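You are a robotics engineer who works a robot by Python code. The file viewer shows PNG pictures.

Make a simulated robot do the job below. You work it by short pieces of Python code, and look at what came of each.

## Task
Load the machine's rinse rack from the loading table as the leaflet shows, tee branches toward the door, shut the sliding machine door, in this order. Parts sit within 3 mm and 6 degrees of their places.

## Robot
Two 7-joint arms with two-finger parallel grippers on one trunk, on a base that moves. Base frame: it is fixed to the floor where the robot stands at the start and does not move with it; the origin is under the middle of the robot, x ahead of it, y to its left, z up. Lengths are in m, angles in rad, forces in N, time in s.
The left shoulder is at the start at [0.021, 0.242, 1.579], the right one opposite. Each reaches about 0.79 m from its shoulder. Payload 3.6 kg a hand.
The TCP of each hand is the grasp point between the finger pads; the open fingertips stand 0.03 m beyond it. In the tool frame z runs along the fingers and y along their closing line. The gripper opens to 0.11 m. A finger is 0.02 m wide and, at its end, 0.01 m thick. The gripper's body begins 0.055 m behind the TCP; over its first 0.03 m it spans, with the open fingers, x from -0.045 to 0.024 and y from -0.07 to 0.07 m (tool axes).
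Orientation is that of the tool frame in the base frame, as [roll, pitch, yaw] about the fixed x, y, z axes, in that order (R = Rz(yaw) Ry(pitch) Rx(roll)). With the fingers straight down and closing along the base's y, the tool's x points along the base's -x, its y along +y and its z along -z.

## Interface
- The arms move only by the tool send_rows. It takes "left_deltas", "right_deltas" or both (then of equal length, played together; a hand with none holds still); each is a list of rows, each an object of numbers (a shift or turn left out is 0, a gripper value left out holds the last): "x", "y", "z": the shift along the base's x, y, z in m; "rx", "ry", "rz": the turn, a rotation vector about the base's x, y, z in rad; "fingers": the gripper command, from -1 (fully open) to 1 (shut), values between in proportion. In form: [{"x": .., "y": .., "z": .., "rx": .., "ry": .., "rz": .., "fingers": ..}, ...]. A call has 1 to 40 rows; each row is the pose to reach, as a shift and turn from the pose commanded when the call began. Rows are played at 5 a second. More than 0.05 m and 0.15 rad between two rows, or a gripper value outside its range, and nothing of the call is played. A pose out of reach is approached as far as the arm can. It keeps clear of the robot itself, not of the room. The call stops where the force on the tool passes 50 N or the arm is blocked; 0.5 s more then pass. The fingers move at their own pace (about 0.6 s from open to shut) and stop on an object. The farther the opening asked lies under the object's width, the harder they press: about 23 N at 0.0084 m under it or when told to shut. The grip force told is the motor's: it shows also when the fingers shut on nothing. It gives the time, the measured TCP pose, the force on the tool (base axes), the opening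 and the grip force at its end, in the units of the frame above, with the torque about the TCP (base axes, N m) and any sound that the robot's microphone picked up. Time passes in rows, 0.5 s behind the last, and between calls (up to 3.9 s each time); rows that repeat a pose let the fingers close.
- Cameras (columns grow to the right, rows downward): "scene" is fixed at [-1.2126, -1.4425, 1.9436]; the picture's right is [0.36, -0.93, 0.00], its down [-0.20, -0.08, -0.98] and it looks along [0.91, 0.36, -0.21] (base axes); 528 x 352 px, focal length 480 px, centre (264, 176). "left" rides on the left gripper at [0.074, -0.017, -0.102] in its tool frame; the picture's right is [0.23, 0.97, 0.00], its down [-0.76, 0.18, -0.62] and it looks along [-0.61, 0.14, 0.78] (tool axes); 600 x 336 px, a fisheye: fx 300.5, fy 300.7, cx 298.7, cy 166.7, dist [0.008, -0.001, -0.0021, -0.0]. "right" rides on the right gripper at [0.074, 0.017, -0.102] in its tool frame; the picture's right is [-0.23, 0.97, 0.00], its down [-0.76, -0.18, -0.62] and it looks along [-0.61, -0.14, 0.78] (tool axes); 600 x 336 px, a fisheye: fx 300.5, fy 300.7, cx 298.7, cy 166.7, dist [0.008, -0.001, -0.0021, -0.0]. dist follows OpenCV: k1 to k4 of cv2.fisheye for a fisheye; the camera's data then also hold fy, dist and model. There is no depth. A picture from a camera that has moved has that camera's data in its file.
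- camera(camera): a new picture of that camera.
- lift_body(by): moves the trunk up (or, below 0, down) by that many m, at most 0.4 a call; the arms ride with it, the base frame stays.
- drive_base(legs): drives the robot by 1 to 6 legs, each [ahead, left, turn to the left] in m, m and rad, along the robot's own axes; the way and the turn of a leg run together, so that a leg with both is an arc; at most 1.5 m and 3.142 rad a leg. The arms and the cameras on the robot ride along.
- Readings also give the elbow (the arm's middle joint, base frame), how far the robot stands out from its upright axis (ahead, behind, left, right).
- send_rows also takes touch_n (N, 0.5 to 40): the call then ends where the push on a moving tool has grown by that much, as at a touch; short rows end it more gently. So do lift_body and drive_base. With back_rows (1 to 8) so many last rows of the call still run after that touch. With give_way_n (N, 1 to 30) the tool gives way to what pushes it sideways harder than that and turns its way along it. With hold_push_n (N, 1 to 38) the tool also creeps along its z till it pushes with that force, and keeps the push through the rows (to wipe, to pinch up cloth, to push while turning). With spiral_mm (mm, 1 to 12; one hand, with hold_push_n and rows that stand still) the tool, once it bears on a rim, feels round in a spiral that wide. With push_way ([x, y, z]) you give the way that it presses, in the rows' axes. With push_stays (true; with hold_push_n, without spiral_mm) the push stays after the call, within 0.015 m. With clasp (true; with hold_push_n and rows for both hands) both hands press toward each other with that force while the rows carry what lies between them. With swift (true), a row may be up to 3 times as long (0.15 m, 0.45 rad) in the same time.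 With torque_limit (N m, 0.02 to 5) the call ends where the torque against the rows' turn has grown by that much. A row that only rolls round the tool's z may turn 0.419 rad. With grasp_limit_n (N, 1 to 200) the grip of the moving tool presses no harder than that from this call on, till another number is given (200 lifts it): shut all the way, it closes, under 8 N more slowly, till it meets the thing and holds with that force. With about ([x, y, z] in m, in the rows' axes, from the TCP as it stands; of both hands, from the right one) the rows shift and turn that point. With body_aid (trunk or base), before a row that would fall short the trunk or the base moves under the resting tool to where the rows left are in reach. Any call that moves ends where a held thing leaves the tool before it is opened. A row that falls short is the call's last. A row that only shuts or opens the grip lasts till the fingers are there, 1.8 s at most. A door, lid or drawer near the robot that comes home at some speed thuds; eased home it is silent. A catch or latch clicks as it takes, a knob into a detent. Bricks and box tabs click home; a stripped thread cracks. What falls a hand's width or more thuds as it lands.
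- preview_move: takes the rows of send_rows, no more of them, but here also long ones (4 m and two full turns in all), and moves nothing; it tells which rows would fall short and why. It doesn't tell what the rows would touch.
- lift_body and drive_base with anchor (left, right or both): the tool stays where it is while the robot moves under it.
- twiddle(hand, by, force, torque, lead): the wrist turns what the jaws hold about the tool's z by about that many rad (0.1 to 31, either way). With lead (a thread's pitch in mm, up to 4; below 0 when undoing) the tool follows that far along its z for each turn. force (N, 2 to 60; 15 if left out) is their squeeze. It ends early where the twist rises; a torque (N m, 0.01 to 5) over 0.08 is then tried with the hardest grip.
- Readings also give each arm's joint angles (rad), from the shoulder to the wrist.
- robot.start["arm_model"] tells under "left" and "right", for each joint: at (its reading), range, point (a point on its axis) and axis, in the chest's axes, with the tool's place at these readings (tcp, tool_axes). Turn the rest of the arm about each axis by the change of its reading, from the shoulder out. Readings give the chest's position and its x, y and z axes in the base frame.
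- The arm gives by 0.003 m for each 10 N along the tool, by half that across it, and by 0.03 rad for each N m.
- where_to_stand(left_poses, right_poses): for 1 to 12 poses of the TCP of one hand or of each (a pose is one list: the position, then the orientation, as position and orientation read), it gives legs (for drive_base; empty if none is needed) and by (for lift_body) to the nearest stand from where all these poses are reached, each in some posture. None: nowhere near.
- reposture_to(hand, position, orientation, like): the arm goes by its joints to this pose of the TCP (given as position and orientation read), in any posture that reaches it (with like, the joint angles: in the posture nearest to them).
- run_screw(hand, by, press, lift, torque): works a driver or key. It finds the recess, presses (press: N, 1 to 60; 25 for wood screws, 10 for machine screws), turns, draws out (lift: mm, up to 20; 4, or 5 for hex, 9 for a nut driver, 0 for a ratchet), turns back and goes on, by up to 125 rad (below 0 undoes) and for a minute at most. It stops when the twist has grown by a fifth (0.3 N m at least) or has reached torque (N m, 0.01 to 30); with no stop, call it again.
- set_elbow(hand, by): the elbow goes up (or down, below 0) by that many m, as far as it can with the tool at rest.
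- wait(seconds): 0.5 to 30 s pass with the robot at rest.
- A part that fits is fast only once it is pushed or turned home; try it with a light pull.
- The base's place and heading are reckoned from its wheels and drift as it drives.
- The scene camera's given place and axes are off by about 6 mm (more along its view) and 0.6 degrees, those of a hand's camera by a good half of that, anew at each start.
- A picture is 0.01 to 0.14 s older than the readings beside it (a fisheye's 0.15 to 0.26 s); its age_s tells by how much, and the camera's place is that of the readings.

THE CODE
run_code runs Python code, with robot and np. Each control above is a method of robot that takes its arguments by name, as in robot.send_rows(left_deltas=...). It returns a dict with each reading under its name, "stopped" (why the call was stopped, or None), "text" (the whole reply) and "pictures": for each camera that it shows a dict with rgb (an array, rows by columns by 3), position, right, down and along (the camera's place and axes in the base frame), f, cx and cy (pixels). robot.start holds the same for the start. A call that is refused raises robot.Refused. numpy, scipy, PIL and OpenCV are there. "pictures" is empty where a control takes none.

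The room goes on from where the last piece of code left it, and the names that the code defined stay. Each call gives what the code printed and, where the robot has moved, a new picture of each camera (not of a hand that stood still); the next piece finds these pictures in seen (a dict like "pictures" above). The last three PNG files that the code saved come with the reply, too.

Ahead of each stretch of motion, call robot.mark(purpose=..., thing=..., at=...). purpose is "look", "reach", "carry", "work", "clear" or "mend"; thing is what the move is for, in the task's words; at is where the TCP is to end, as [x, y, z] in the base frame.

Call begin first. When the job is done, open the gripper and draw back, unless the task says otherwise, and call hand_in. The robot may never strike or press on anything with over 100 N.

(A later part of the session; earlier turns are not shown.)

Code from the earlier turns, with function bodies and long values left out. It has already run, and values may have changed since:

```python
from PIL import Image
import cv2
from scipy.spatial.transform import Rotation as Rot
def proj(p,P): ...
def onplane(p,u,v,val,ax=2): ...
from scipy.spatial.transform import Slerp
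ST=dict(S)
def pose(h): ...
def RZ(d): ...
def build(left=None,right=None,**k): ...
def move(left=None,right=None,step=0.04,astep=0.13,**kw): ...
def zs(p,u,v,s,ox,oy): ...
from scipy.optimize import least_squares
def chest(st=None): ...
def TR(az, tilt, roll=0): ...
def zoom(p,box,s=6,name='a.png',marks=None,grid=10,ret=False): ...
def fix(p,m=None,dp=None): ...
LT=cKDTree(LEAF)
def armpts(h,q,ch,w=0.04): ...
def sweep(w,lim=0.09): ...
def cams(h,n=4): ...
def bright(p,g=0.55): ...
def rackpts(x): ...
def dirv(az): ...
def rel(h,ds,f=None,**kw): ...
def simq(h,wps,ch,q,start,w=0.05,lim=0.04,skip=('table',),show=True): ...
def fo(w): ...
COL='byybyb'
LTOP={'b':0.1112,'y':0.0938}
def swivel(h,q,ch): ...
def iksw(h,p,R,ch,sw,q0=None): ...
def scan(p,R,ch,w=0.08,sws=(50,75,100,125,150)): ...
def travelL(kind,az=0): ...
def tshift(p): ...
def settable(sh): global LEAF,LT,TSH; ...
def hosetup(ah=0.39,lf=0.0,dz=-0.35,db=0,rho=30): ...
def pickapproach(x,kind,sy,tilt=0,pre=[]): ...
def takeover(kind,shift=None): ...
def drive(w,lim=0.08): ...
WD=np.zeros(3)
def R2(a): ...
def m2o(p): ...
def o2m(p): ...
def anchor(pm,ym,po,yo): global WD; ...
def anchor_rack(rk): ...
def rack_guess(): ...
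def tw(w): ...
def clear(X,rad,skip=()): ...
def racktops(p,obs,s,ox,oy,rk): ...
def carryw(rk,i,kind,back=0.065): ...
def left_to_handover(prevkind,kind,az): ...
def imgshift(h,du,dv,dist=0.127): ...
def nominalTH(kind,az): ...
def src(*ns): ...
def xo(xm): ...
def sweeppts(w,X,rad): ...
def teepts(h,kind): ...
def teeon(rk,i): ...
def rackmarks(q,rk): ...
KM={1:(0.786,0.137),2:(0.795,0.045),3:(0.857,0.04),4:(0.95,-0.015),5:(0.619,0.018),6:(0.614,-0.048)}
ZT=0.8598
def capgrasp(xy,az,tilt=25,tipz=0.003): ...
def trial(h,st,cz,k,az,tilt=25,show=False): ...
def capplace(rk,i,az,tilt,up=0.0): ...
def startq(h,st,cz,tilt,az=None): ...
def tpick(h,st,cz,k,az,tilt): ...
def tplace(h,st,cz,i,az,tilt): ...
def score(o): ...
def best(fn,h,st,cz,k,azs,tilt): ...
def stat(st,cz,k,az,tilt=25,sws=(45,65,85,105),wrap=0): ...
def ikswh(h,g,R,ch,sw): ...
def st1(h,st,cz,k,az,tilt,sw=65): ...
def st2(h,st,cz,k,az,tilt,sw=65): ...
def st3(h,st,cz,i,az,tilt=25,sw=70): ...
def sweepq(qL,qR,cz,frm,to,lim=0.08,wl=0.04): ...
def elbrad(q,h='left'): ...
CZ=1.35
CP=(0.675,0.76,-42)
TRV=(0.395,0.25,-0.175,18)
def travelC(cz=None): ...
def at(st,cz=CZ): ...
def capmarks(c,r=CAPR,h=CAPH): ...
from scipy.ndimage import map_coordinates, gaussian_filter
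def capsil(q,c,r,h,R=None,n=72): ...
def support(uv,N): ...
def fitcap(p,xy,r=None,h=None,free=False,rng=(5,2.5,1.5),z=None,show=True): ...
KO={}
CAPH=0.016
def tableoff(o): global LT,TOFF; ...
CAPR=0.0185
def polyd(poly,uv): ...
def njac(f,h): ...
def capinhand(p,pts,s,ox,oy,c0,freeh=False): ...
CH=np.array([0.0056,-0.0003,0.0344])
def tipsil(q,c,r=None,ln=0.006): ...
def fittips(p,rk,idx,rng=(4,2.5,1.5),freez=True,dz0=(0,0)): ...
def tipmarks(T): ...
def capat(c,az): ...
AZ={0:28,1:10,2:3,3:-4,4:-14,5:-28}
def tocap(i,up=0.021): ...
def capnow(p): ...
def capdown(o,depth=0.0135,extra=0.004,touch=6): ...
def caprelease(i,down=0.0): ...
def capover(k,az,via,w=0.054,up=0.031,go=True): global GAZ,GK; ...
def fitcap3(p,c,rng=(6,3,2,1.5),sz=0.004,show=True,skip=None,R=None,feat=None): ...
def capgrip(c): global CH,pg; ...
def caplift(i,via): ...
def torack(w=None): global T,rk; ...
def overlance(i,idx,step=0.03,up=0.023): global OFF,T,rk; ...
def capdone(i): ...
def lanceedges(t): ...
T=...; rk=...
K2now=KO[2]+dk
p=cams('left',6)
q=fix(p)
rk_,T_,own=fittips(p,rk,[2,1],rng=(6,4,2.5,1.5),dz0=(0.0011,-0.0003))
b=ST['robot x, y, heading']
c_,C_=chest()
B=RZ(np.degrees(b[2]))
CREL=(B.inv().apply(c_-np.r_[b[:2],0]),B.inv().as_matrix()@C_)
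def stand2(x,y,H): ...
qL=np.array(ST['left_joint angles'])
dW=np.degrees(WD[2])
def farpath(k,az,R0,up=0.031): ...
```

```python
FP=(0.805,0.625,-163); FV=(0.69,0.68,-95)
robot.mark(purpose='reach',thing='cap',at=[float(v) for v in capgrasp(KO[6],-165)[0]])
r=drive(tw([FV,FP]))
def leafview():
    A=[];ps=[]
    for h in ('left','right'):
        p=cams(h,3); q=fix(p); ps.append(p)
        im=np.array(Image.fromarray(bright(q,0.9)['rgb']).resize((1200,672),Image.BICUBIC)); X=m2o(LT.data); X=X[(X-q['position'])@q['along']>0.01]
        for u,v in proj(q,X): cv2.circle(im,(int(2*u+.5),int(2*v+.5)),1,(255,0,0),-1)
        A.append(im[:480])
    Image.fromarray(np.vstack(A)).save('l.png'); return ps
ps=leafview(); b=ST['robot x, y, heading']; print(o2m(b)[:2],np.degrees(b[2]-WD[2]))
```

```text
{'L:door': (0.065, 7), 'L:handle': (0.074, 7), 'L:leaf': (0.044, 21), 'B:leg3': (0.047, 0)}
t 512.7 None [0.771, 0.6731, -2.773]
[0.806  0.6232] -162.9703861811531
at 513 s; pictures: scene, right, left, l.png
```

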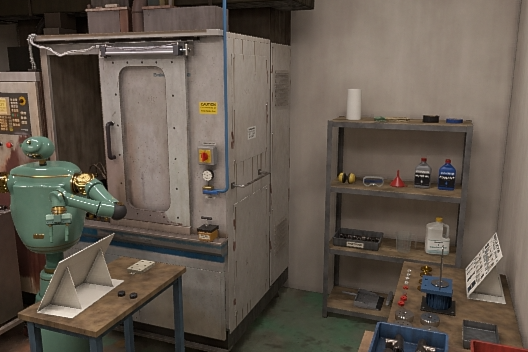

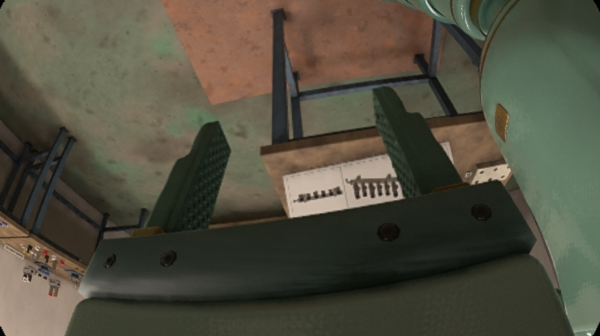

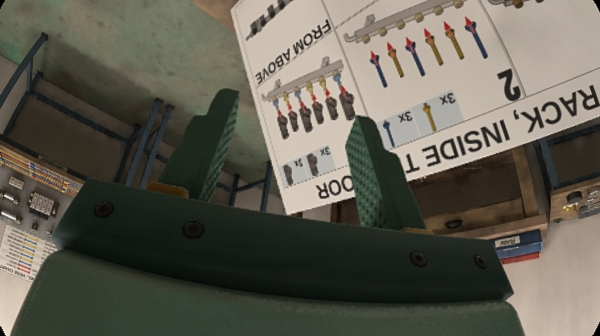

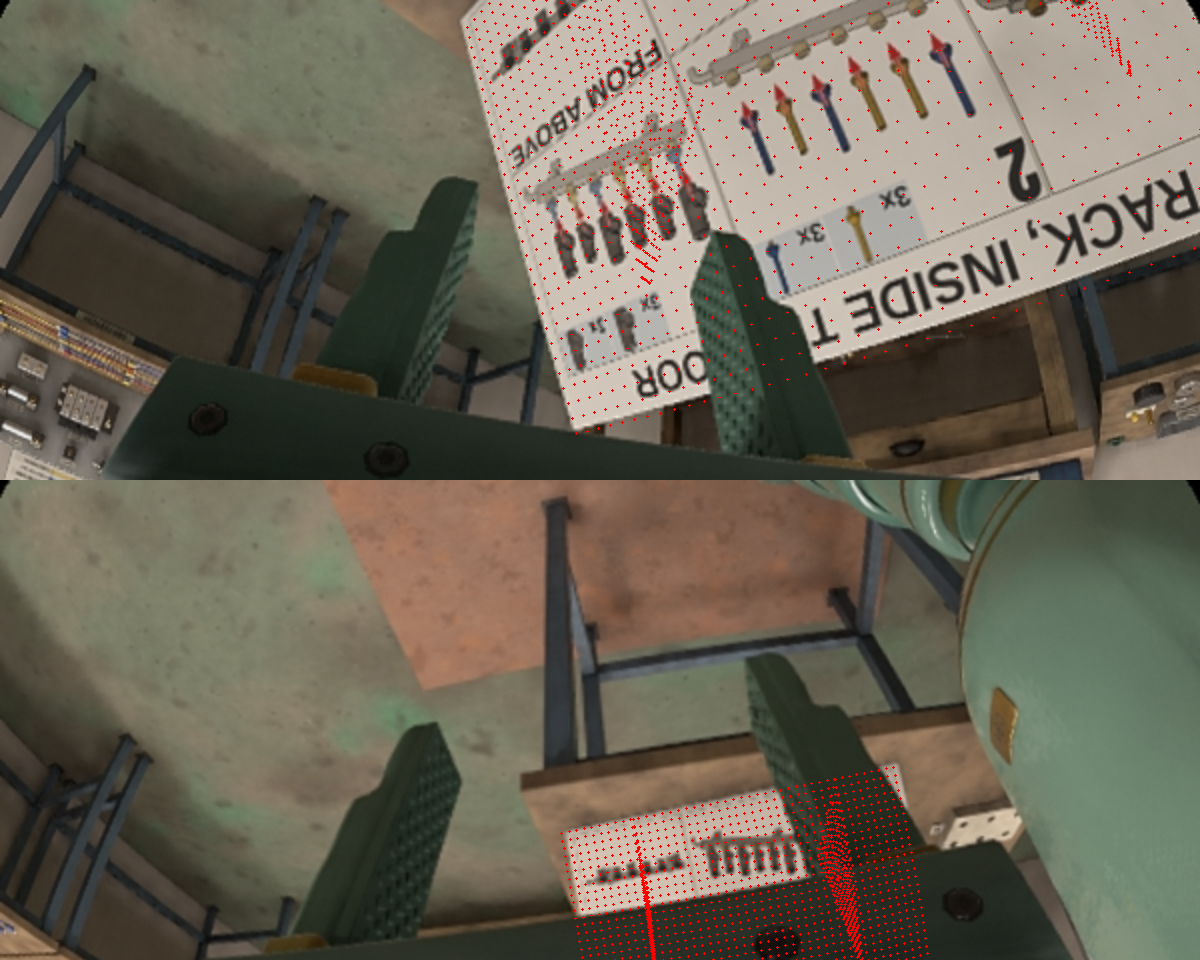

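```python
def farover(k,az,w=0.054):
    global GAZ,WFAR
    GAZ=az; W=farpath(k,az,pose('left')[1]); f=fo(w); g=W[-1][0]
    _,_,e,b=simq('left',W,chest(),ST['left_joint angles'],None,w=w,lim=0.07)
    W=[(x[0],x[1],f,*x[3:]) for x in W[:-1]]; WFAR=W; r=robot.preview_move(**build(W))
    if 'fall short' in r['text'] or b['leaf'][0]<0.03: print(r['text']); return None
    robot.mark(purpose='reach',thing='cap',at=[float(v) for v in g]); move(left=W)
    X,rad=armpts('left',ST['left_joint angles'],chest(),w); print('real clearance',clear(X,rad)['leaf'])
    p=cams('left',4); q=fix(p); zoom(bright(q,0.7),(100,0,500,200),3,'l.png',marks=capmarks(np.r_[KO[k],ZT],r=CAPR,h=CAPH)); return p
p=farover(6,-168+dW)
```

```text
left n 19 err 0.0003 q [ 0.46  1.36 -1.14  1.3   1.85 -0.47 -0.23] elb [0.89 0.12 1.26] jm 3 0.1 q6max -0.47 {'leaf': (0.047, 25, 5)}
t 516.6 stopped: None base [0.7709, 0.6731, -2.773] chest [0.754, 0.6672, 1.3474]
  left [0.6355, -0.0205, 0.9264] [3.138, 0.435, 0.276] F [0.7, -0.5, 0.9] M [0.0, 0.0, -0.01] open 0.0538 0.1 q [0.457, 1.407, -1.093, 1.318, 1.927, -0.539, -0.257] elb [0.8912, 0.136, 1.2782]
  | left joints allow a turn about the tool's z of: [2.793, -3.316]
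real clearance (0.096, 13)
at 517 s; pictures: scene, left, l.png
```

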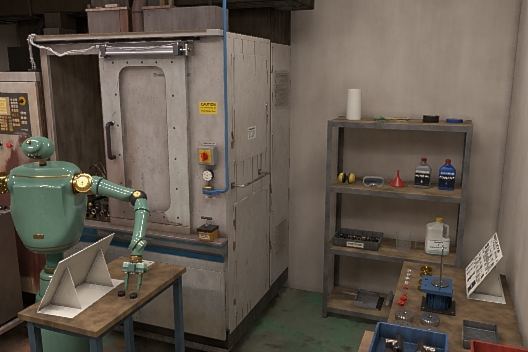

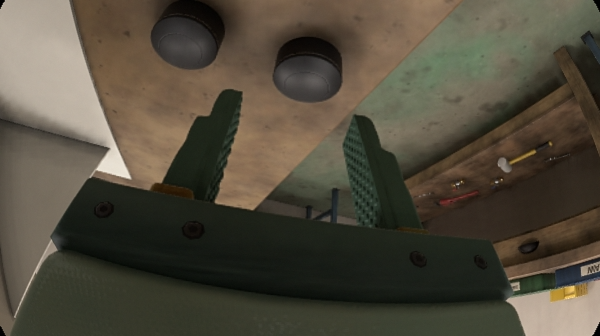

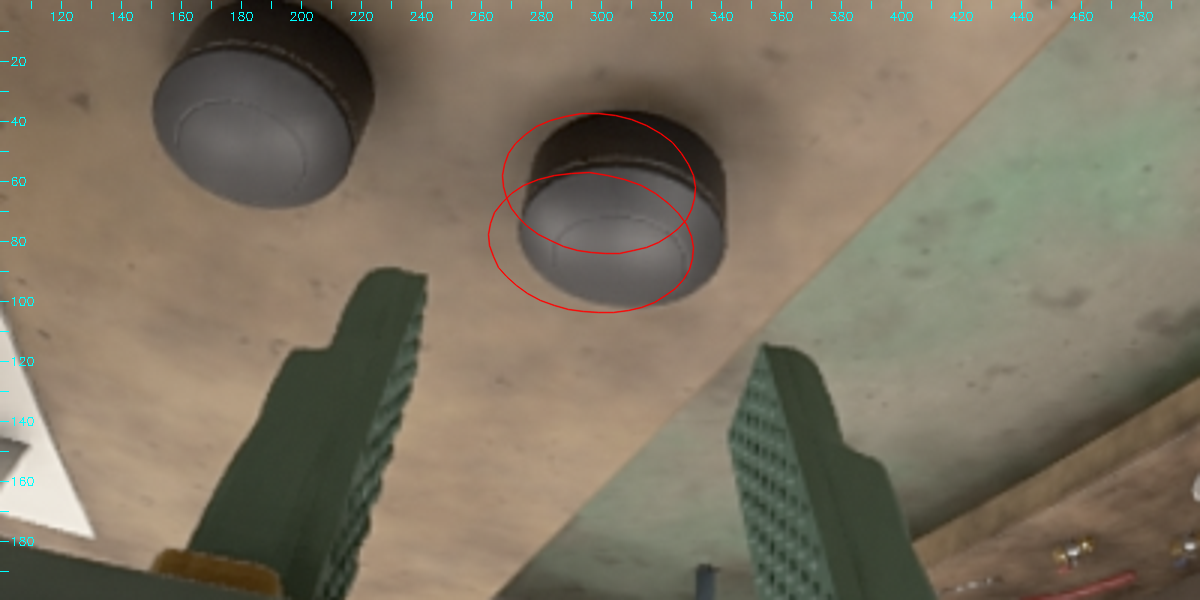

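```python
q=fix(p)
c3=fitcap3(p,np.r_[onplane(q,307,78,ZT+CAPH)[:2],ZT]); c5=fitcap3(p,np.r_[onplane(q,184,44,ZT+CAPH)[:2],ZT]); print(c3[:2]-KO[6],c5[:2]-KO[5])
dk=c3[:2]-KO[6]; KO[6]=c3[:2]; KO[5]=c5[:2]; K2now=K2now+dk; tableoff(o2m(K2now)-KM[2])
if abs(c3[2]-ZT)<0.004: ok=capgrip(c3); print(ok)
```

```text
cap [ 0.6278 -0.026   0.8587] tool [0.0204 0.003  0.0652] n 48.0 mad 0.11
cap [0.6197 0.0424 0.8587] tool [ 0.0303 -0.065   0.0603] n 43.0 mad 0.1
[ 0.0031 -0.0046] [ 0.0017 -0.005 ]
descend [ 0.0011 -0.0032 -0.0334]
t 518.6 stopped: None base [0.7709, 0.6731, -2.773] chest [0.7541, 0.6673, 1.3474]
  left [0.6363, -0.0207, 0.892] [3.138, 0.435, 0.278] F [-0.3, 0.5, -0.4] M [-0.02, 0.0, -0.01] open 0.0538 0.0 q [0.426, 1.309, -1.077, 1.194, 1.974, -0.518, -0.37] elb [0.8821, 0.1395, 1.2528]
  | left joints allow a turn about the tool's z of: [2.618, -4.014]
cap [ 0.6279 -0.0248  0.8595] tool [0.0053 0.0016 0.0333] n 48.0 mad 0.21
t 519.1 stopped: None base [0.7709, 0.6731, -2.773] chest [0.7541, 0.6675, 1.3474]
  left [0.6356, -0.0206, 0.8936] [3.14, 0.437, 0.279] F [1.3, 0.2, 0.9] M [0.05, 0.01, -0.04] open 0.0377 22.4 q [0.424, 1.312, -1.075, 1.197, 1.976, -0.517, -0.37] elb [0.8837, 0.1424, 1.2494]
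  | left joints allow a turn about the tool's z of: [2.618, -4.014]
cap [ 0.6274 -0.0218  0.8619] tool [ 0.006  -0.0011  0.0322] n 16.0 mad 0.2
CH [ 0.0054 -0.001   0.0334]
True
at 519 s; pictures: scene, left, l.png
```

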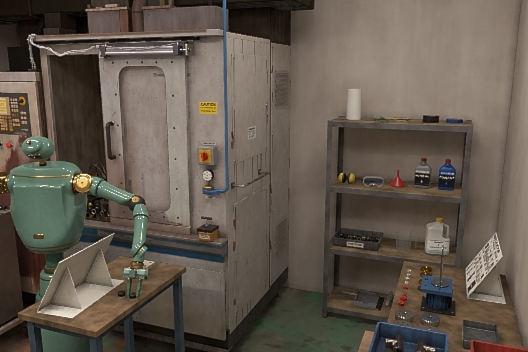

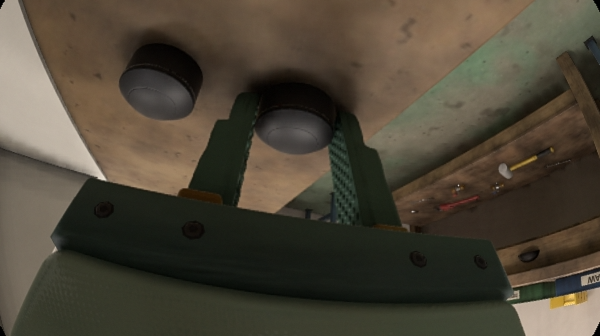

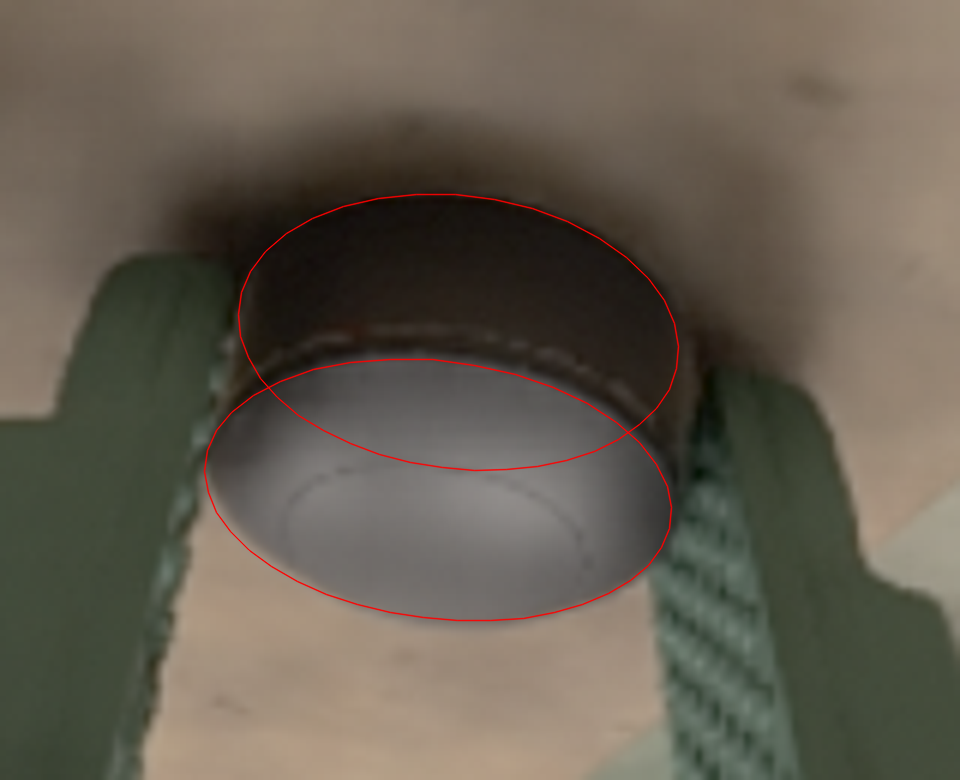

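```python
CH[1]=-0.0007; AZ[1]=6
def farlift(i):
    P,R=pose('left'); tl=travelC()
    W=[(P+[0,0,0.02],R,None,0.01)]+[(w[0],w[1]) for w in WFAR[-2::-1]]+[tl]
    _,_,e,b=simq('left',W,chest(),ST['left_joint angles'],None,w=0.04,lim=0.07); r=robot.preview_move(**build(W))
    if b['leaf'][0]<0.03 or 'fall short' in r['text']: print(r['text']); return False
    robot.mark(purpose='carry',thing='cap',at=[float(v) for v in capplace(rk,i,AZ[i],25)[0]]); r=move(left=W); return not r['stopped']
if farlift(1):
    print(ST['stands out'],swivel('left',np.array(ST['left_joint angles']),chest())); sweep(tw([FV,CP]))
```

```text
left n 22 err 0.0002 q [ 1.05  0.88 -0.92  2.37  2.01 -2.57  2.52] elb [0.73 0.14 1.24] jm 3 0.1 q6max -0.49 {'leaf': (0.048, 25, 12)}
t 524.0 stopped: None base [0.7709, 0.6731, -2.773] chest [0.7525, 0.6683, 1.3478]
  left [0.4915, 0.2964, 1.172] [3.14, 0.434, 0.682] F [-0.3, -0.2, -0.5] M [0.04, 0.0, -0.02] open 0.0377 23.1 q [0.998, 0.93, -0.881, 2.363, 1.932, -2.468, 2.391] elb [0.7443, 0.1483, 1.2429]
  | left joints allow a turn about the tool's z of: [5.585, -0.698]
[0.423, 0.282, 0.552, 0.592] 67.04571490662708
{'L:door': (0.064, 7), 'L:handle': (0.078, 7), 'L:leaf': (0.044, 21), 'B:leg3': (0.045, 0)}
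at 524 s; pictures: scene, left
```

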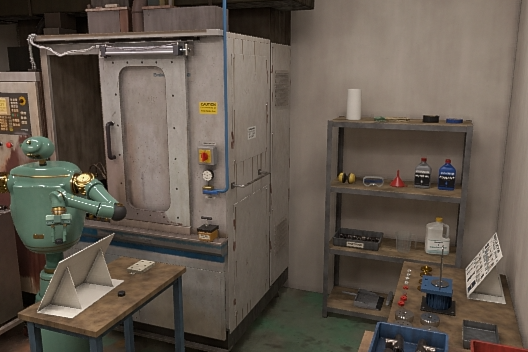

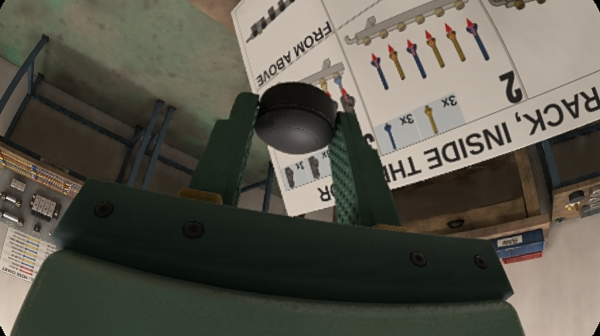

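```python
r=drive(tw([FV,CP])); p=cams('left',8); q=fix(p); ptr=p
zoom(bright(q,0.6),(330,90,600,220),4,'l.png',grid=0,marks=tipmarks(T))
zoom(bright(q,0.6),(330,90,600,220),4,'a.png',grid=0,marks=rackmarks(q,rk)[12:])
```

```text
{'L:door': (0.064, 7), 'L:handle': (0.078, 7), 'L:leaf': (0.044, 21), 'B:leg3': (0.045, 0)}
t 530.0 None [0.6273, 0.7964, -0.634]
at 530 s; pictures: scene, right, left, l.png, a.png
```

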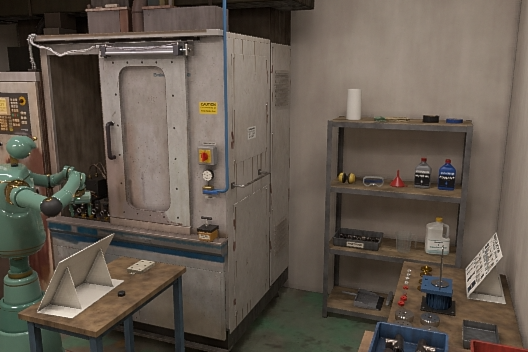

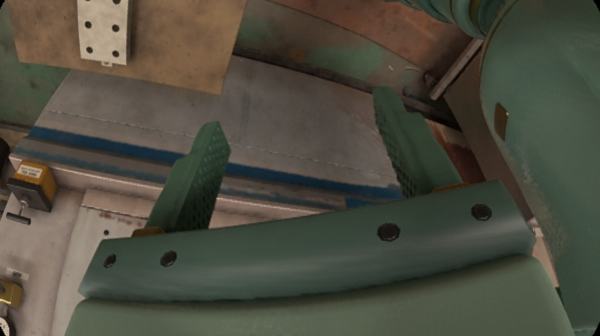

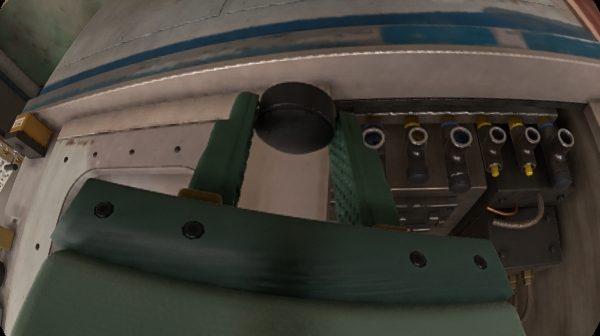

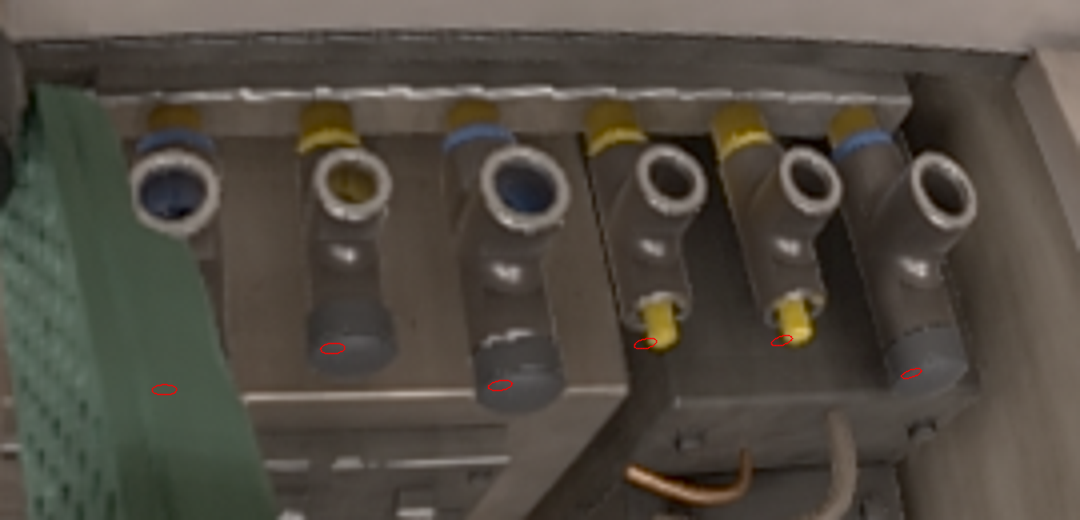

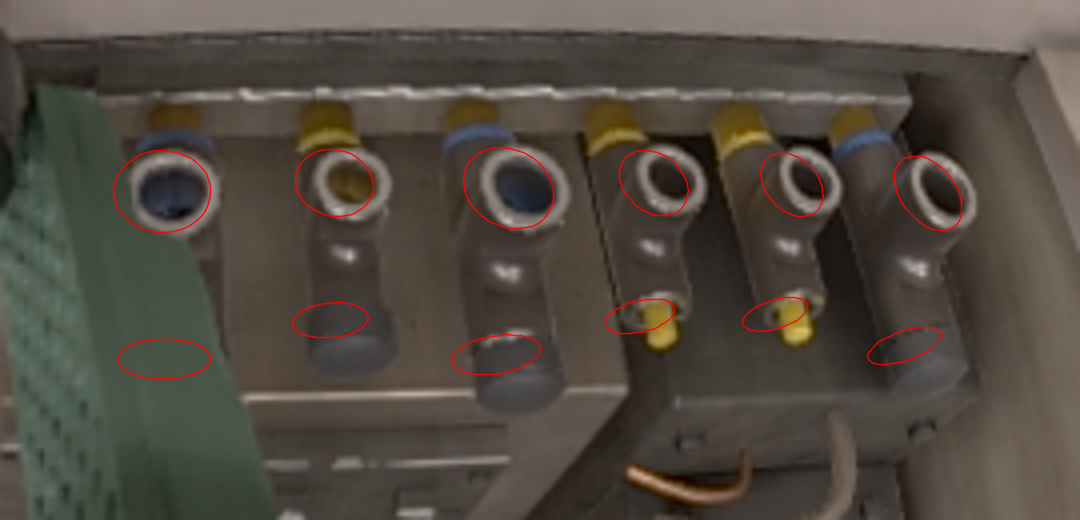

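```python
from scipy.optimize import minimize
def ringobs(p,rk,i,start=(0,0),skip=None):
    q=fix(p); G=gaussian_filter(p['f32'].astype(float).mean(2)**0.7,0.5); c,Rt,d=teeon(rk,i); a=np.linspace(0,2*np.pi,48,endpoint=False)
    ring=lambda r:proj(q,c+Rt.apply(np.c_[np.full(48,d['b']),r*np.cos(a),r*np.sin(a)]))
    A,B,C=ring(d['r']-0.0026),ring(d['r']+0.002),ring(d['r']-0.007); m=np.ones(48,bool) if skip is None else ~skip(A+start)
    val=lambda U,s:map_coordinates(G,[U[m,1]+s[1],U[m,0]+s[0]],order=1,mode='nearest')
    sc=lambda s:-np.mean(np.tanh((val(A,s)-0.5*val(B,s)-0.5*val(C,s))/12))
    g=[(sc((u,v)),u,v) for u in start[0]+np.arange(-5,5.1,0.5) for v in start[1]+np.arange(-5,5.1,0.5)]; s=minimize(sc,min(g)[1:],method='Nelder-Mead',options=dict(xatol=0.02,initial_simplex=np.array(min(g)[1:])+[[0,0],[0.4,0],[0,0.4]])).x
    return proj(q,c+Rt.apply([d['b'],0,0]))+s
def teeyaws(p,rk,idx,**k):
    q=fix(p); o={}
    for i in idx:
        u=ringobs(p,rk,i,**k); c,Rt,d=teeon(rk,i); f=lambda y:proj(q,c+[0,0,y[1]]+(RZ(y[0])*Rt).apply([d['b'],0,0]))-u
        y=least_squares(f,[0,0],x_scale=[1,1e-3],jac=njac(f,[0.1,1e-4])).x; o[i]=(round(y[0],1),round(y[1]*1000,1))
    print('yaw deg, dz mm',{k:(float(a),float(b)) for k,(a,b) in o.items()}); return o
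def rackbyrings(p,rk,tips,s,ox,oy,rings,start=(0,0),dz=0.001):
    q=fix(p); U={i:ringobs(p,rk,i,start) for i in rings}
    def f(x):
        r=np.r_[x,rk[3:]]; o=[3*(proj(q,rackpts(r)[i]+[0,0,LTOP[COL[i]]+dz])-zs(0,u,v,s,ox,oy)[1:]) for i,(u,v) in tips.items()]
        for i in rings: c,Rt,d=teeon(r,i); o.append(proj(q,c+Rt.apply([d['b'],0,0]))-U[i])
        return np.r_[np.concatenate(o),(x[2]-rk[2])/0.02]
    so=least_squares(f,rk[:3],x_scale=[1e-3,1e-3,1e-2],jac=njac(f,[1e-4,1e-4,1e-3])); print(so.x.round(4),so.fun.round(1)); return np.r_[so.x,rk[3:]]
rk=rackbyrings(p,rk,{1:(796,336),2:(662,339)},4,330,90,range(6),start=(3.5,0))
rk_,T,own=fittips(p,rk,[1,2],freez=False,dz0=(0.001,-0.0003)); print(rk_[:3]-rk[:3])
teeyaws(p,rk,range(6))
zoom(bright(q,0.6),(330,90,600,220),4,'a.png',grid=0,marks=rackmarks(q,rk)[12:]+tipmarks(T))
```

```text
[1.4028 1.0033 0.0958] [ 0.8  0.2 -0.5  0.7 -0.2 -0.7 -0.9 -0.  -0.6 -0.  -0.  -0.7 -0.5 -0.5  1.2 -0.5  0.6]
tips [ 1.4032  1.004   0.0989  0.001  -0.0003  0.0056] n 18 mad 0.14 {1: [0.0, -0.1], 2: [-0.0, 0.1]}
[0.0004 0.0007 0.0031]
yaw deg, dz mm {0: (0.1, 1.2), 1: (-2.7, -0.0), 2: (-1.4, 0.1), 3: (0.2, 1.2), 4: (-1.0, 1.0), 5: (2.2, 0.9)}
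at 530 s; pictures: a.png
```

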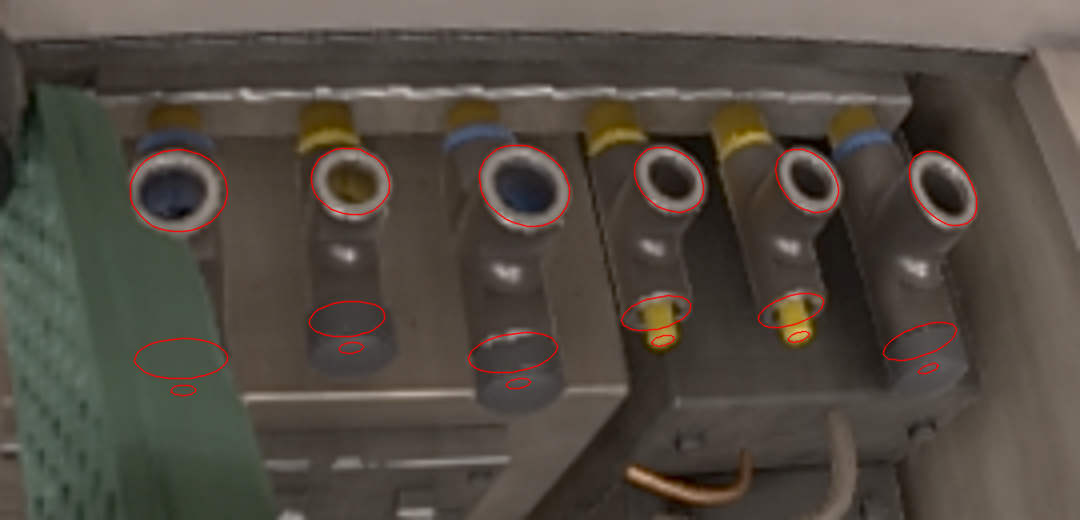

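```python
rk=rk_; anchor_rack(rk); DZ0=(0.0012,-0.0003)
W=tocap(1,0.023); _,_,e,b=simq('left',W+[capat(T[1]-[0,0,0.013],AZ[1])],chest(),ST['left_joint angles'],None,w=0.04,lim=0.06)
if b['jamb'][0]>0.03 and e<0.001: p=overlance(1,[1,2]); pov1=p
```

```text
drift [ 0.0301 -0.0259  0.0909] robot on map [0.6694 0.7647] -41.5
left n 18 err 0.0003 q [ 0.47  1.34 -0.55  1.25  1.44 -1.24  1.08] elb [1.04 1.18 1.27] jm 3 0.1 q6max -0.91 {'fixture': (0.05, 25, 15), 'jamb': (0.057, 37, 12)}
t 533.6 stopped: None base [0.6273, 0.7963, -0.634] chest [0.6422, 0.7842, 1.3481]
  left [1.3859, 1.1054, 1.0836] [3.139, 0.434, -2.944] F [-0.5, -0.6, 0.0] M [0.03, 0.02, 0.01] open 0.0377 23.5 q [0.56, 1.353, -0.559, 1.204, 1.511, -1.321, 1.033] elb [1.0332, 1.1761, 1.2818]
  | left joints allow a turn about the tool's z of: [4.014, -1.92]
tips [ 1.406   1.004   0.0925  0.0023 -0.0003  0.0057] n 18 mad 0.11 {1: [-0.0, 0.1], 2: [0.0, -0.0]}
offset [ 0.0016 -0.0008 -0.0252]
at 534 s; pictures: scene, left, l.png, a.png
```

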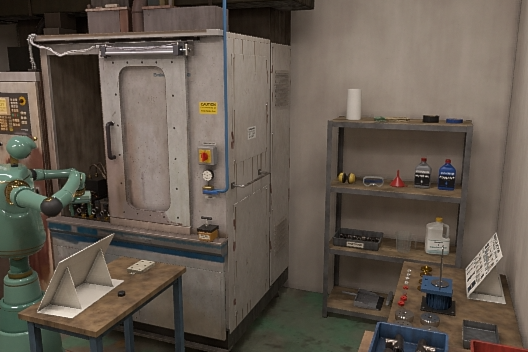

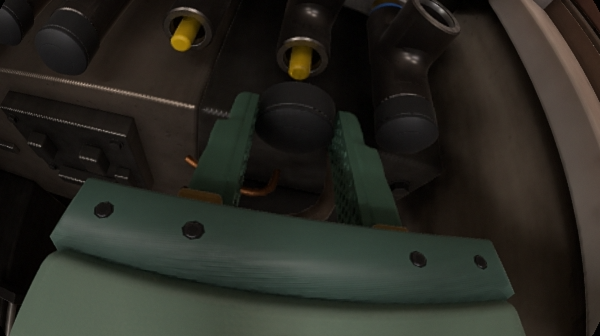

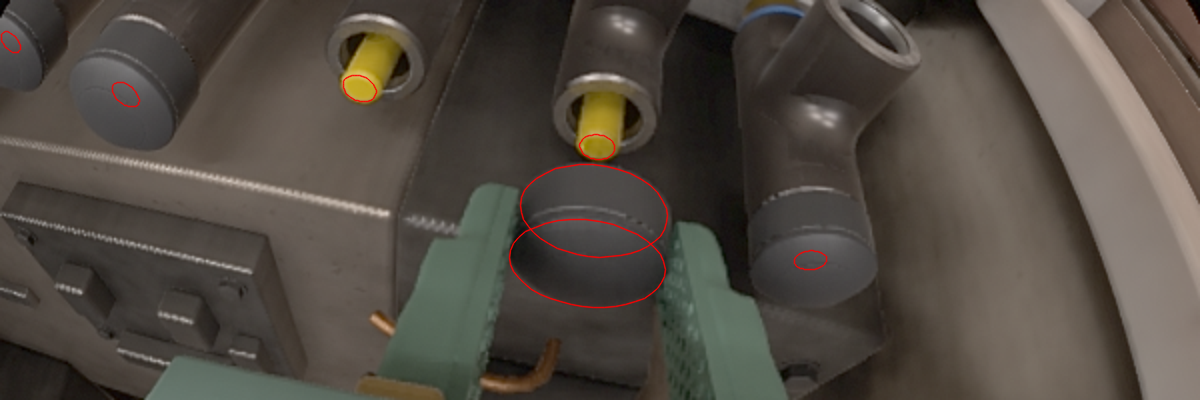

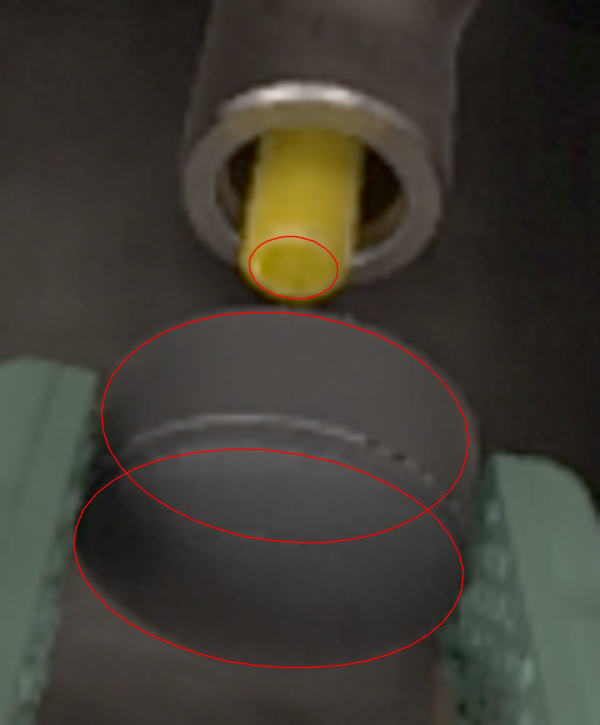

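```python
p=cams('left',16)
A=[zoom(bright(fix(pp),g_),(245,70,345,165),6,grid=0,marks=capmarks(capnow(pp),r=CAPR,h=CAPH),ret=True) for pp,g_ in ((ptr,0.6),(p,0.45))]
B=[zoom(bright(fix(pp),g_),(245,70,345,165),6,grid=0,ret=True) for pp,g_ in ((ptr,0.6),(p,0.45))]
Image.fromarray(np.vstack([np.hstack(A),np.hstack(B)])).save('a.png')
P,R=ptr['tcp']; im=ptr['f32'].astype(float); c=fitcap3(ptr,capnow(ptr),sz=0.001,skip=lambda u:abs(u[0]-296)>30,feat=im.mean(2)*0.5,rng=(3,2,1.5))
```

```text
cap [1.1037 0.7599 1.1392] tool [ 0.0056 -0.0007  0.0333] n 20.0 mad 0.16
at 534 s; pictures: a.png
```

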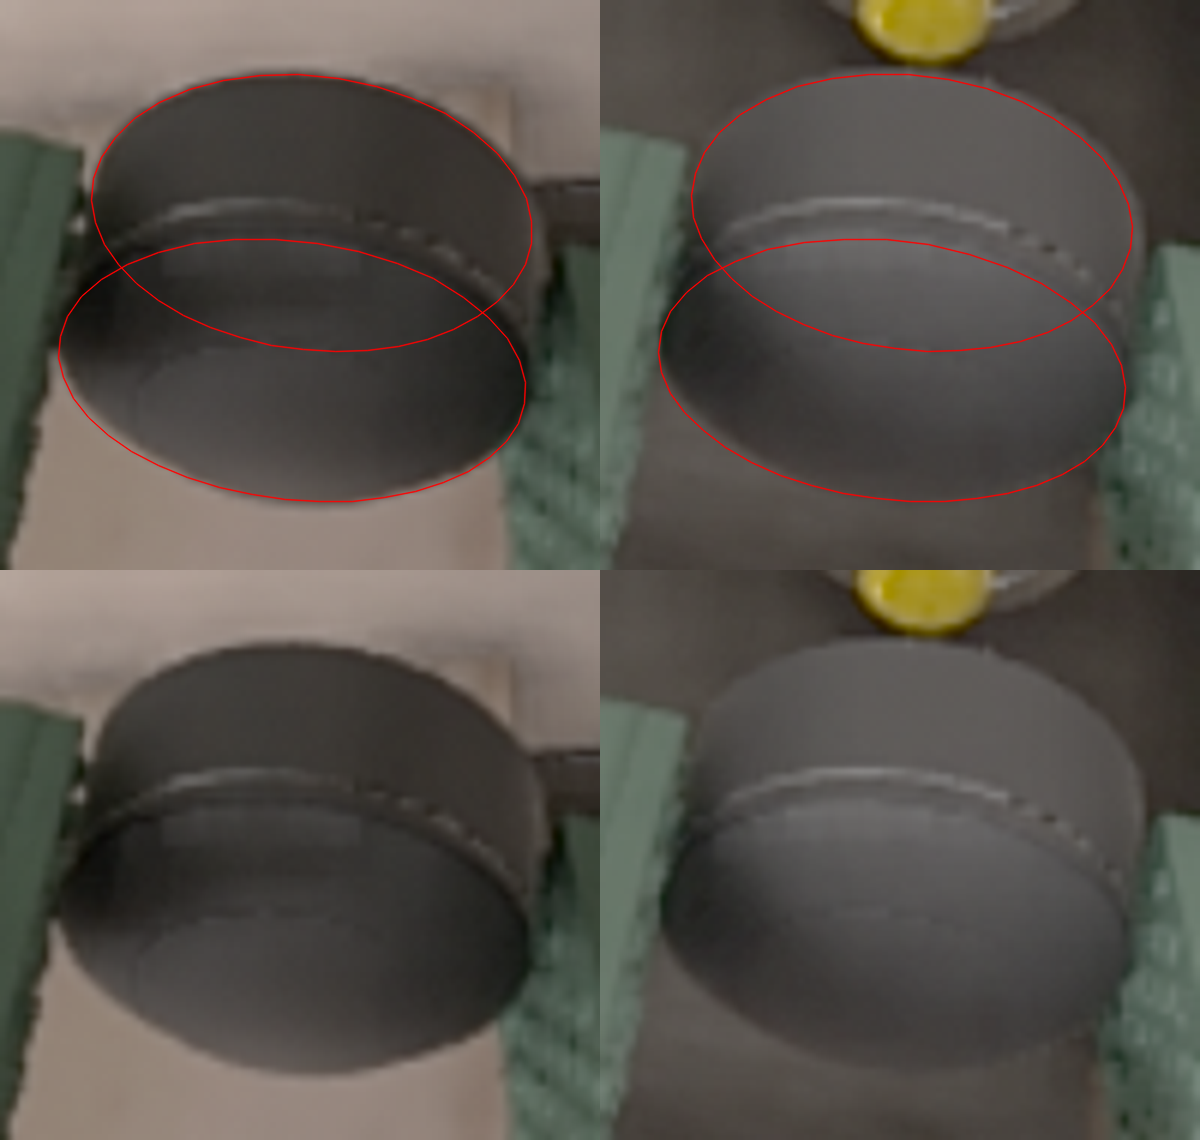

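```python
CH=np.array([0.0058,-0.0003,0.0330]); o=T[1]-capnow(p); print(o)
r=capdown(o,depth=0.012,extra=0.005,touch=7)
p=cams('left',6); q=fix(p); pseat=p
zoom(bright(q,0.55),(100,0,500,180),3,'l.png',grid=0,marks=capmarks(capnow(p),r=CAPR,h=CAPH))
```

```text
[ 0.0022 -0.0011 -0.0254]
t 536.0 stopped: stopped in row 9 (left hand): the force on the tool changed by as much as was asked; the commanded pose now lies on the row's line, as far along as the tool got base [0.6273, 0.7963, -0.634] chest [0.641, 0.7853, 1.3511]
  left [1.3866, 1.1041, 1.0576] [3.141, 0.434, -2.944] F [-1.1, -1.0, -0.8] M [0.0, 0.02, -0.01] open 0.0377 22.8 q [0.565, 1.312, -0.609, 1.155, 1.473, -1.244, 1.007] elb [1.0321, 1.1656, 1.2726]
  | left joints allow a turn about the tool's z of: [4.014, -1.92]
  | stopped in row 9 (left hand): the force on the tool changed by as much as was asked; the commanded pose now lies on the row's line, as far along as the tool got
past the tip by 0.0006
at 536 s; pictures: scene, left, l.png
```

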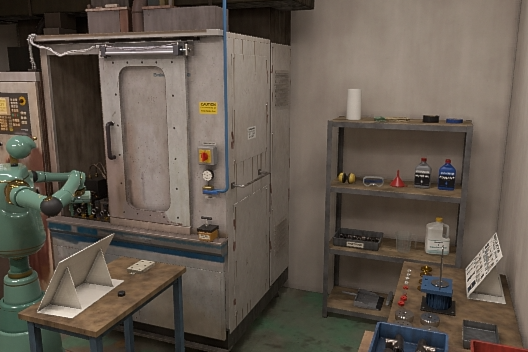

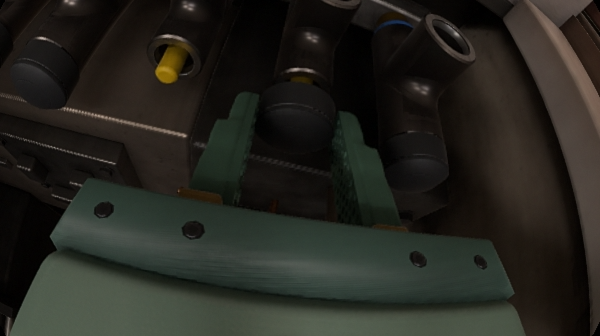

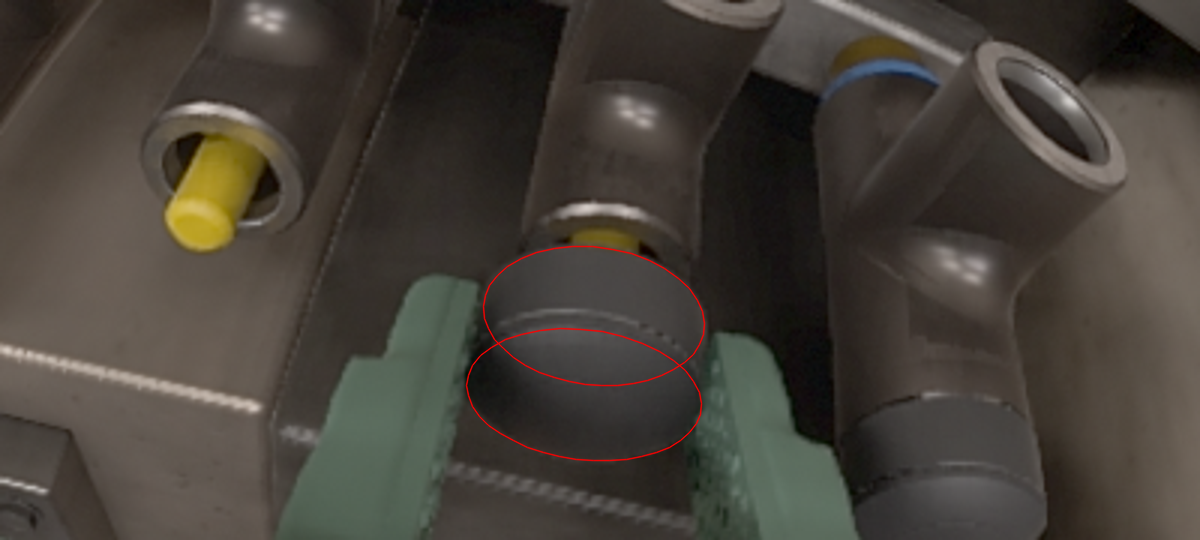

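```python
def lancemid(p,i,t,rows):
    q=fix(p); im=p['f32'].astype(float); F=(im[...,2]-im[...,0]) if COL[i]==COL[0] else ((im[...,0]+im[...,1])/2-im[...,2]); o=[]
    ax=proj(q,np.array([t-[0,0,z] for z in np.linspace(0.04,0,9)]))
    for v in rows:
        u0=np.interp(v,ax[:,1],ax[:,0]); us=np.arange(u0-18,u0+18,0.1); f=map_coordinates(F,[0*us+v,us],order=3); lo=min(f[:20].mean(),f[-20:].mean()); h=lo+0.5*(np.median(f[130:230])-lo)
        j=np.where(f>h)[0]; o.append(((us[j[0]]+us[j[-1]])/2-u0,us[j[-1]]-us[j[0]]))
    return np.round(o,2)
p=cams('left',16); q=fix(p); c=capnow(p)
for gap in (-0.001,0.0,0.001):
    dz=c[2]-gap-(0.9297+LTOP[COL[1]])
    rk_,T_,own=fittips(p,np.r_[rk[:2],0.0935,rk[3:]],[2],rng=(6,4,2.5,1.5),freez=False,dz0=(dz,-0.0004)); print(gap,(T_[1]-c).round(4),'lance vs that',lancemid(p,1,T_[1],(79,80))[:,0])
print('lance vs cap axis',lancemid(p,1,c,(78,79,80,81)))
zoom(bright(q,0.45),(250,50,350,160),7,'l.png',grid=0,marks=capmarks(c,r=CAPR,h=CAPH)+lanceedges(c))
```

```text
tips [ 1.404   1.0041  0.0935  0.0027 -0.0004  0.0057] n 9 mad 0.15 {2: [-0.0, 0.0]}
-0.001 [-0.0006  0.0003  0.001 ] lance vs that [-1.2 -0.5]
tips [ 1.4053  1.0038  0.0935  0.0017 -0.0004  0.0057] n 9 mad 0.18 {2: [-0.0, 0.0]}
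0.0 [ 0.0007 -0.      0.    ] lance vs that [0.25 0.9 ]
tips [ 1.4066  1.0035  0.0935  0.0007 -0.0004  0.0058] n 9 mad 0.2 {2: [-0.0, 0.0]}
0.001 [ 0.002  -0.0003 -0.001 ] lance vs that [1.6  2.25]
lance vs cap axis [[-0.75 17.9 ]
 [-0.2  19.4 ]
 [ 0.5  20.6 ]
 [ 1.15 20.9 ]]
at 536 s; pictures: l.png
```

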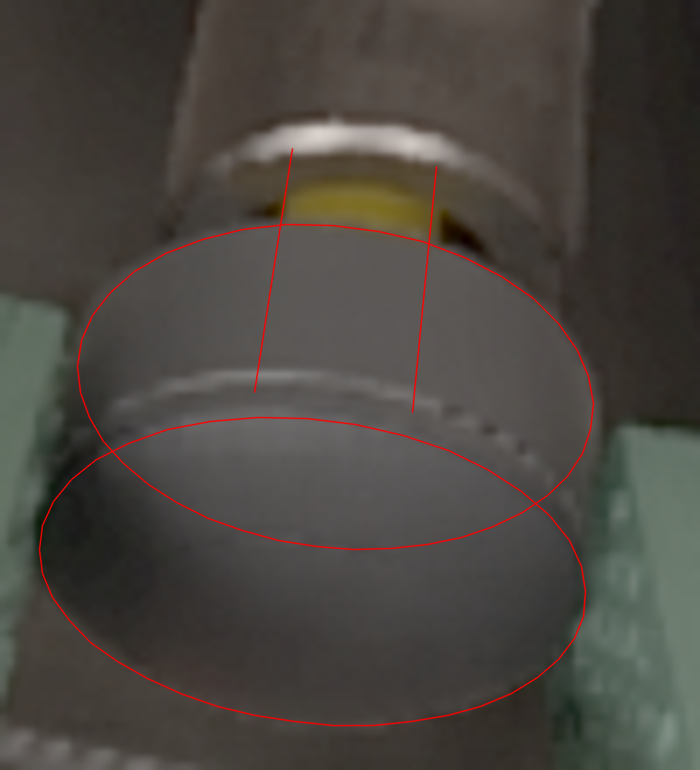

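```python
P0=pose('left')[0]; o=(0.0003,0.0003)
r=rel('left',[(o[0],o[1],-z) for z in (0.0015,0.0035,0.006,0.009,0.012,0.014,0.016,0.0175)],touch_n=8); print(pose('left')[0]-P0)
p=cams('left',6); q=fix(p); pseat=p
zoom(bright(q,0.55),(100,0,500,180),3,'l.png',grid=0,marks=capmarks(capnow(p),r=CAPR,h=CAPH))
```

```text
t 537.4 stopped: stopped in row 4 (left hand): the force on the tool changed by as much as was asked; the commanded pose now lies on the row's line, as far along as the tool got base [0.6273, 0.7963, -0.634] chest [0.6407, 0.7853, 1.3511]
  left [1.3863, 1.1045, 1.0574] [-3.139, 0.435, -2.944] F [-0.8, -0.1, -0.3] M [-0.04, -0.02, -0.03] open 0.0377 22.9 q [0.564, 1.312, -0.609, 1.155, 1.473, -1.243, 1.005] elb [1.0321, 1.1656, 1.2726]
  | left joints allow a turn about the tool's z of: [4.014, -1.92]
  | stopped in row 4 (left hand): the force on the tool changed by as much as was asked; the commanded pose now lies on the row's line, as far along as the tool got
[-0.0003  0.0004 -0.0002]
at 537 s; pictures: scene, l.png
```

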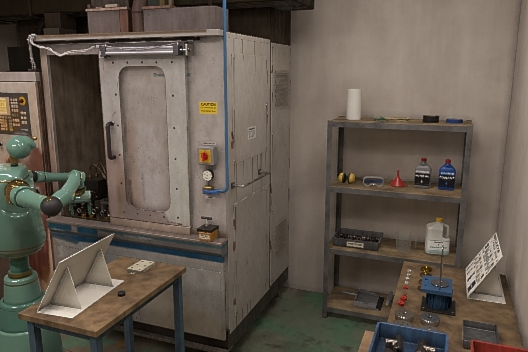

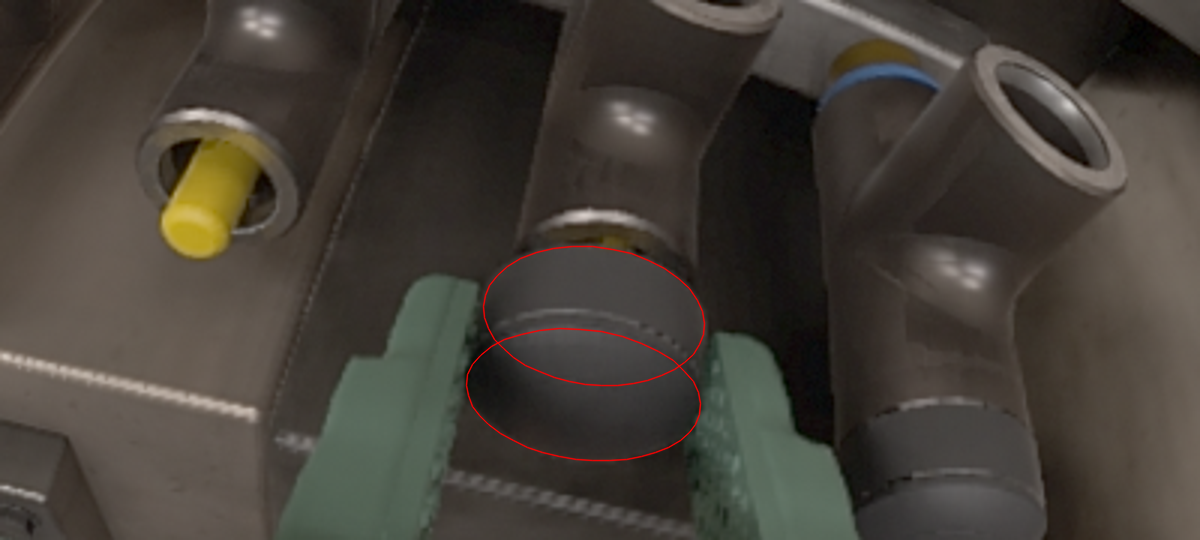

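```python
def tipobs(p,i,t):
    q=fix(p); base=rackpts(rk)[i]; r_=np.r_[rk[:2]+t[:2]-base[:2],rk[2:]]
    import io,contextlib
    with contextlib.redirect_stdout(io.StringIO()): _,T_,_=fittips(p,r_,[i],rng=(6,4,2.5,1.5),freez=False,dz0=(t[2]-0.9297-LTOP[COL[i]],0))
    return proj(q,T_[i])
def raypt(q,u,X):
    f=lambda y:np.r_[proj(q,y)-u,0.2*(y-X)/0.001*0.1]; return least_squares(f,X,x_scale=1e-3,jac=njac(f,[1e-4]*3)).x
sk=lambda A:A[:,1]<3
def ringpt(i): c,Rt,d=teeon(rk,i); return c+Rt.apply([d['b'],0,0])+[0,0,0.001]
def relocate(pref,p,tips,rings):
    q0=fix(pref); q=fix(p); X=[T[i] for i in tips]+[raypt(q0,ringobs(pref,rk,i,skip=sk),ringpt(i)) for i in rings]
    U=[tipobs(p,i,T[i]) for i in tips]+[ringobs(p,rk,i,skip=sk) for i in rings]
    f=lambda d:np.concatenate([proj(q,x+d)-u for x,u in zip(X,U)])
    so=least_squares(f,np.zeros(3),x_scale=1e-3,jac=njac(f,[1e-4]*3)); print('shift',so.x.round(4),so.fun.round(2)); return so.x
p=cams('left',16); d=relocate(pov1,p,[2],[0]); print('offset',(T[1]+d-capnow(p)).round(4))
```

```text
shift [-0.0006 -0.0006  0.0004] [-0.19 -0.72  0.01  0.83]
offset [ 0.0011 -0.0007  0.0012]
at 537 s; pictures: none, as the robot has not moved
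```

```python
P0=pose('left')[0]
ds=[(0.9,-0.3,0.3),(1.7,-0.5,-0.8),(1.9,-0.6,-2.5),(1.7,-0.5,-5),(1.7,-0.5,-8),(1.7,-0.5,-11),(1.7,-0.5,-13),(1.7,-0.5,-15),(1.7,-0.5,-16.5)]
r=rel('left',[np.array(d)/1000 for d in ds],touch_n=8); print(pose('left')[0]-P0)
p=cams('left',12); q=fix(p); pseat=p; d=relocate(pov1,p,[2],[0]); print('offset',(T[1]+d-capnow(p)).round(4))
zoom(bright(q,0.55),(100,0,500,180),3,'l.png',grid=0,marks=capmarks(capnow(p),r=CAPR,h=CAPH))
```

```text
t 539.0 stopped: stopped in row 5 (left hand): the force on the tool changed by as much as was asked; the commanded pose now lies on the row's line, as far along as the tool got base [0.6274, 0.7963, -0.634] chest [0.6407, 0.7854, 1.351]
  left [1.3875, 1.1034, 1.0572] [-3.14, 0.435, -2.946] F [0.2, 0.1, -0.4] M [0.04, -0.05, -0.01] open 0.0377 22.9 q [0.574, 1.306, -0.606, 1.147, 1.471, -1.255, 1.0] elb [1.0361, 1.1617, 1.2742]
  | left joints allow a turn about the tool's z of: [4.014, -1.92]
  | stopped in row 5 (left hand): the force on the tool changed by as much as was asked; the commanded pose now lies on the row's line, as far along as the tool got
[ 0.0012 -0.0011 -0.0002]
shift [-0.0024 -0.0012 -0.0024] [ 0.01  0.05 -0.   -0.06]
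offset [-0.0019 -0.0002 -0.0015]
at 539 s; pictures: scene, l.png
```

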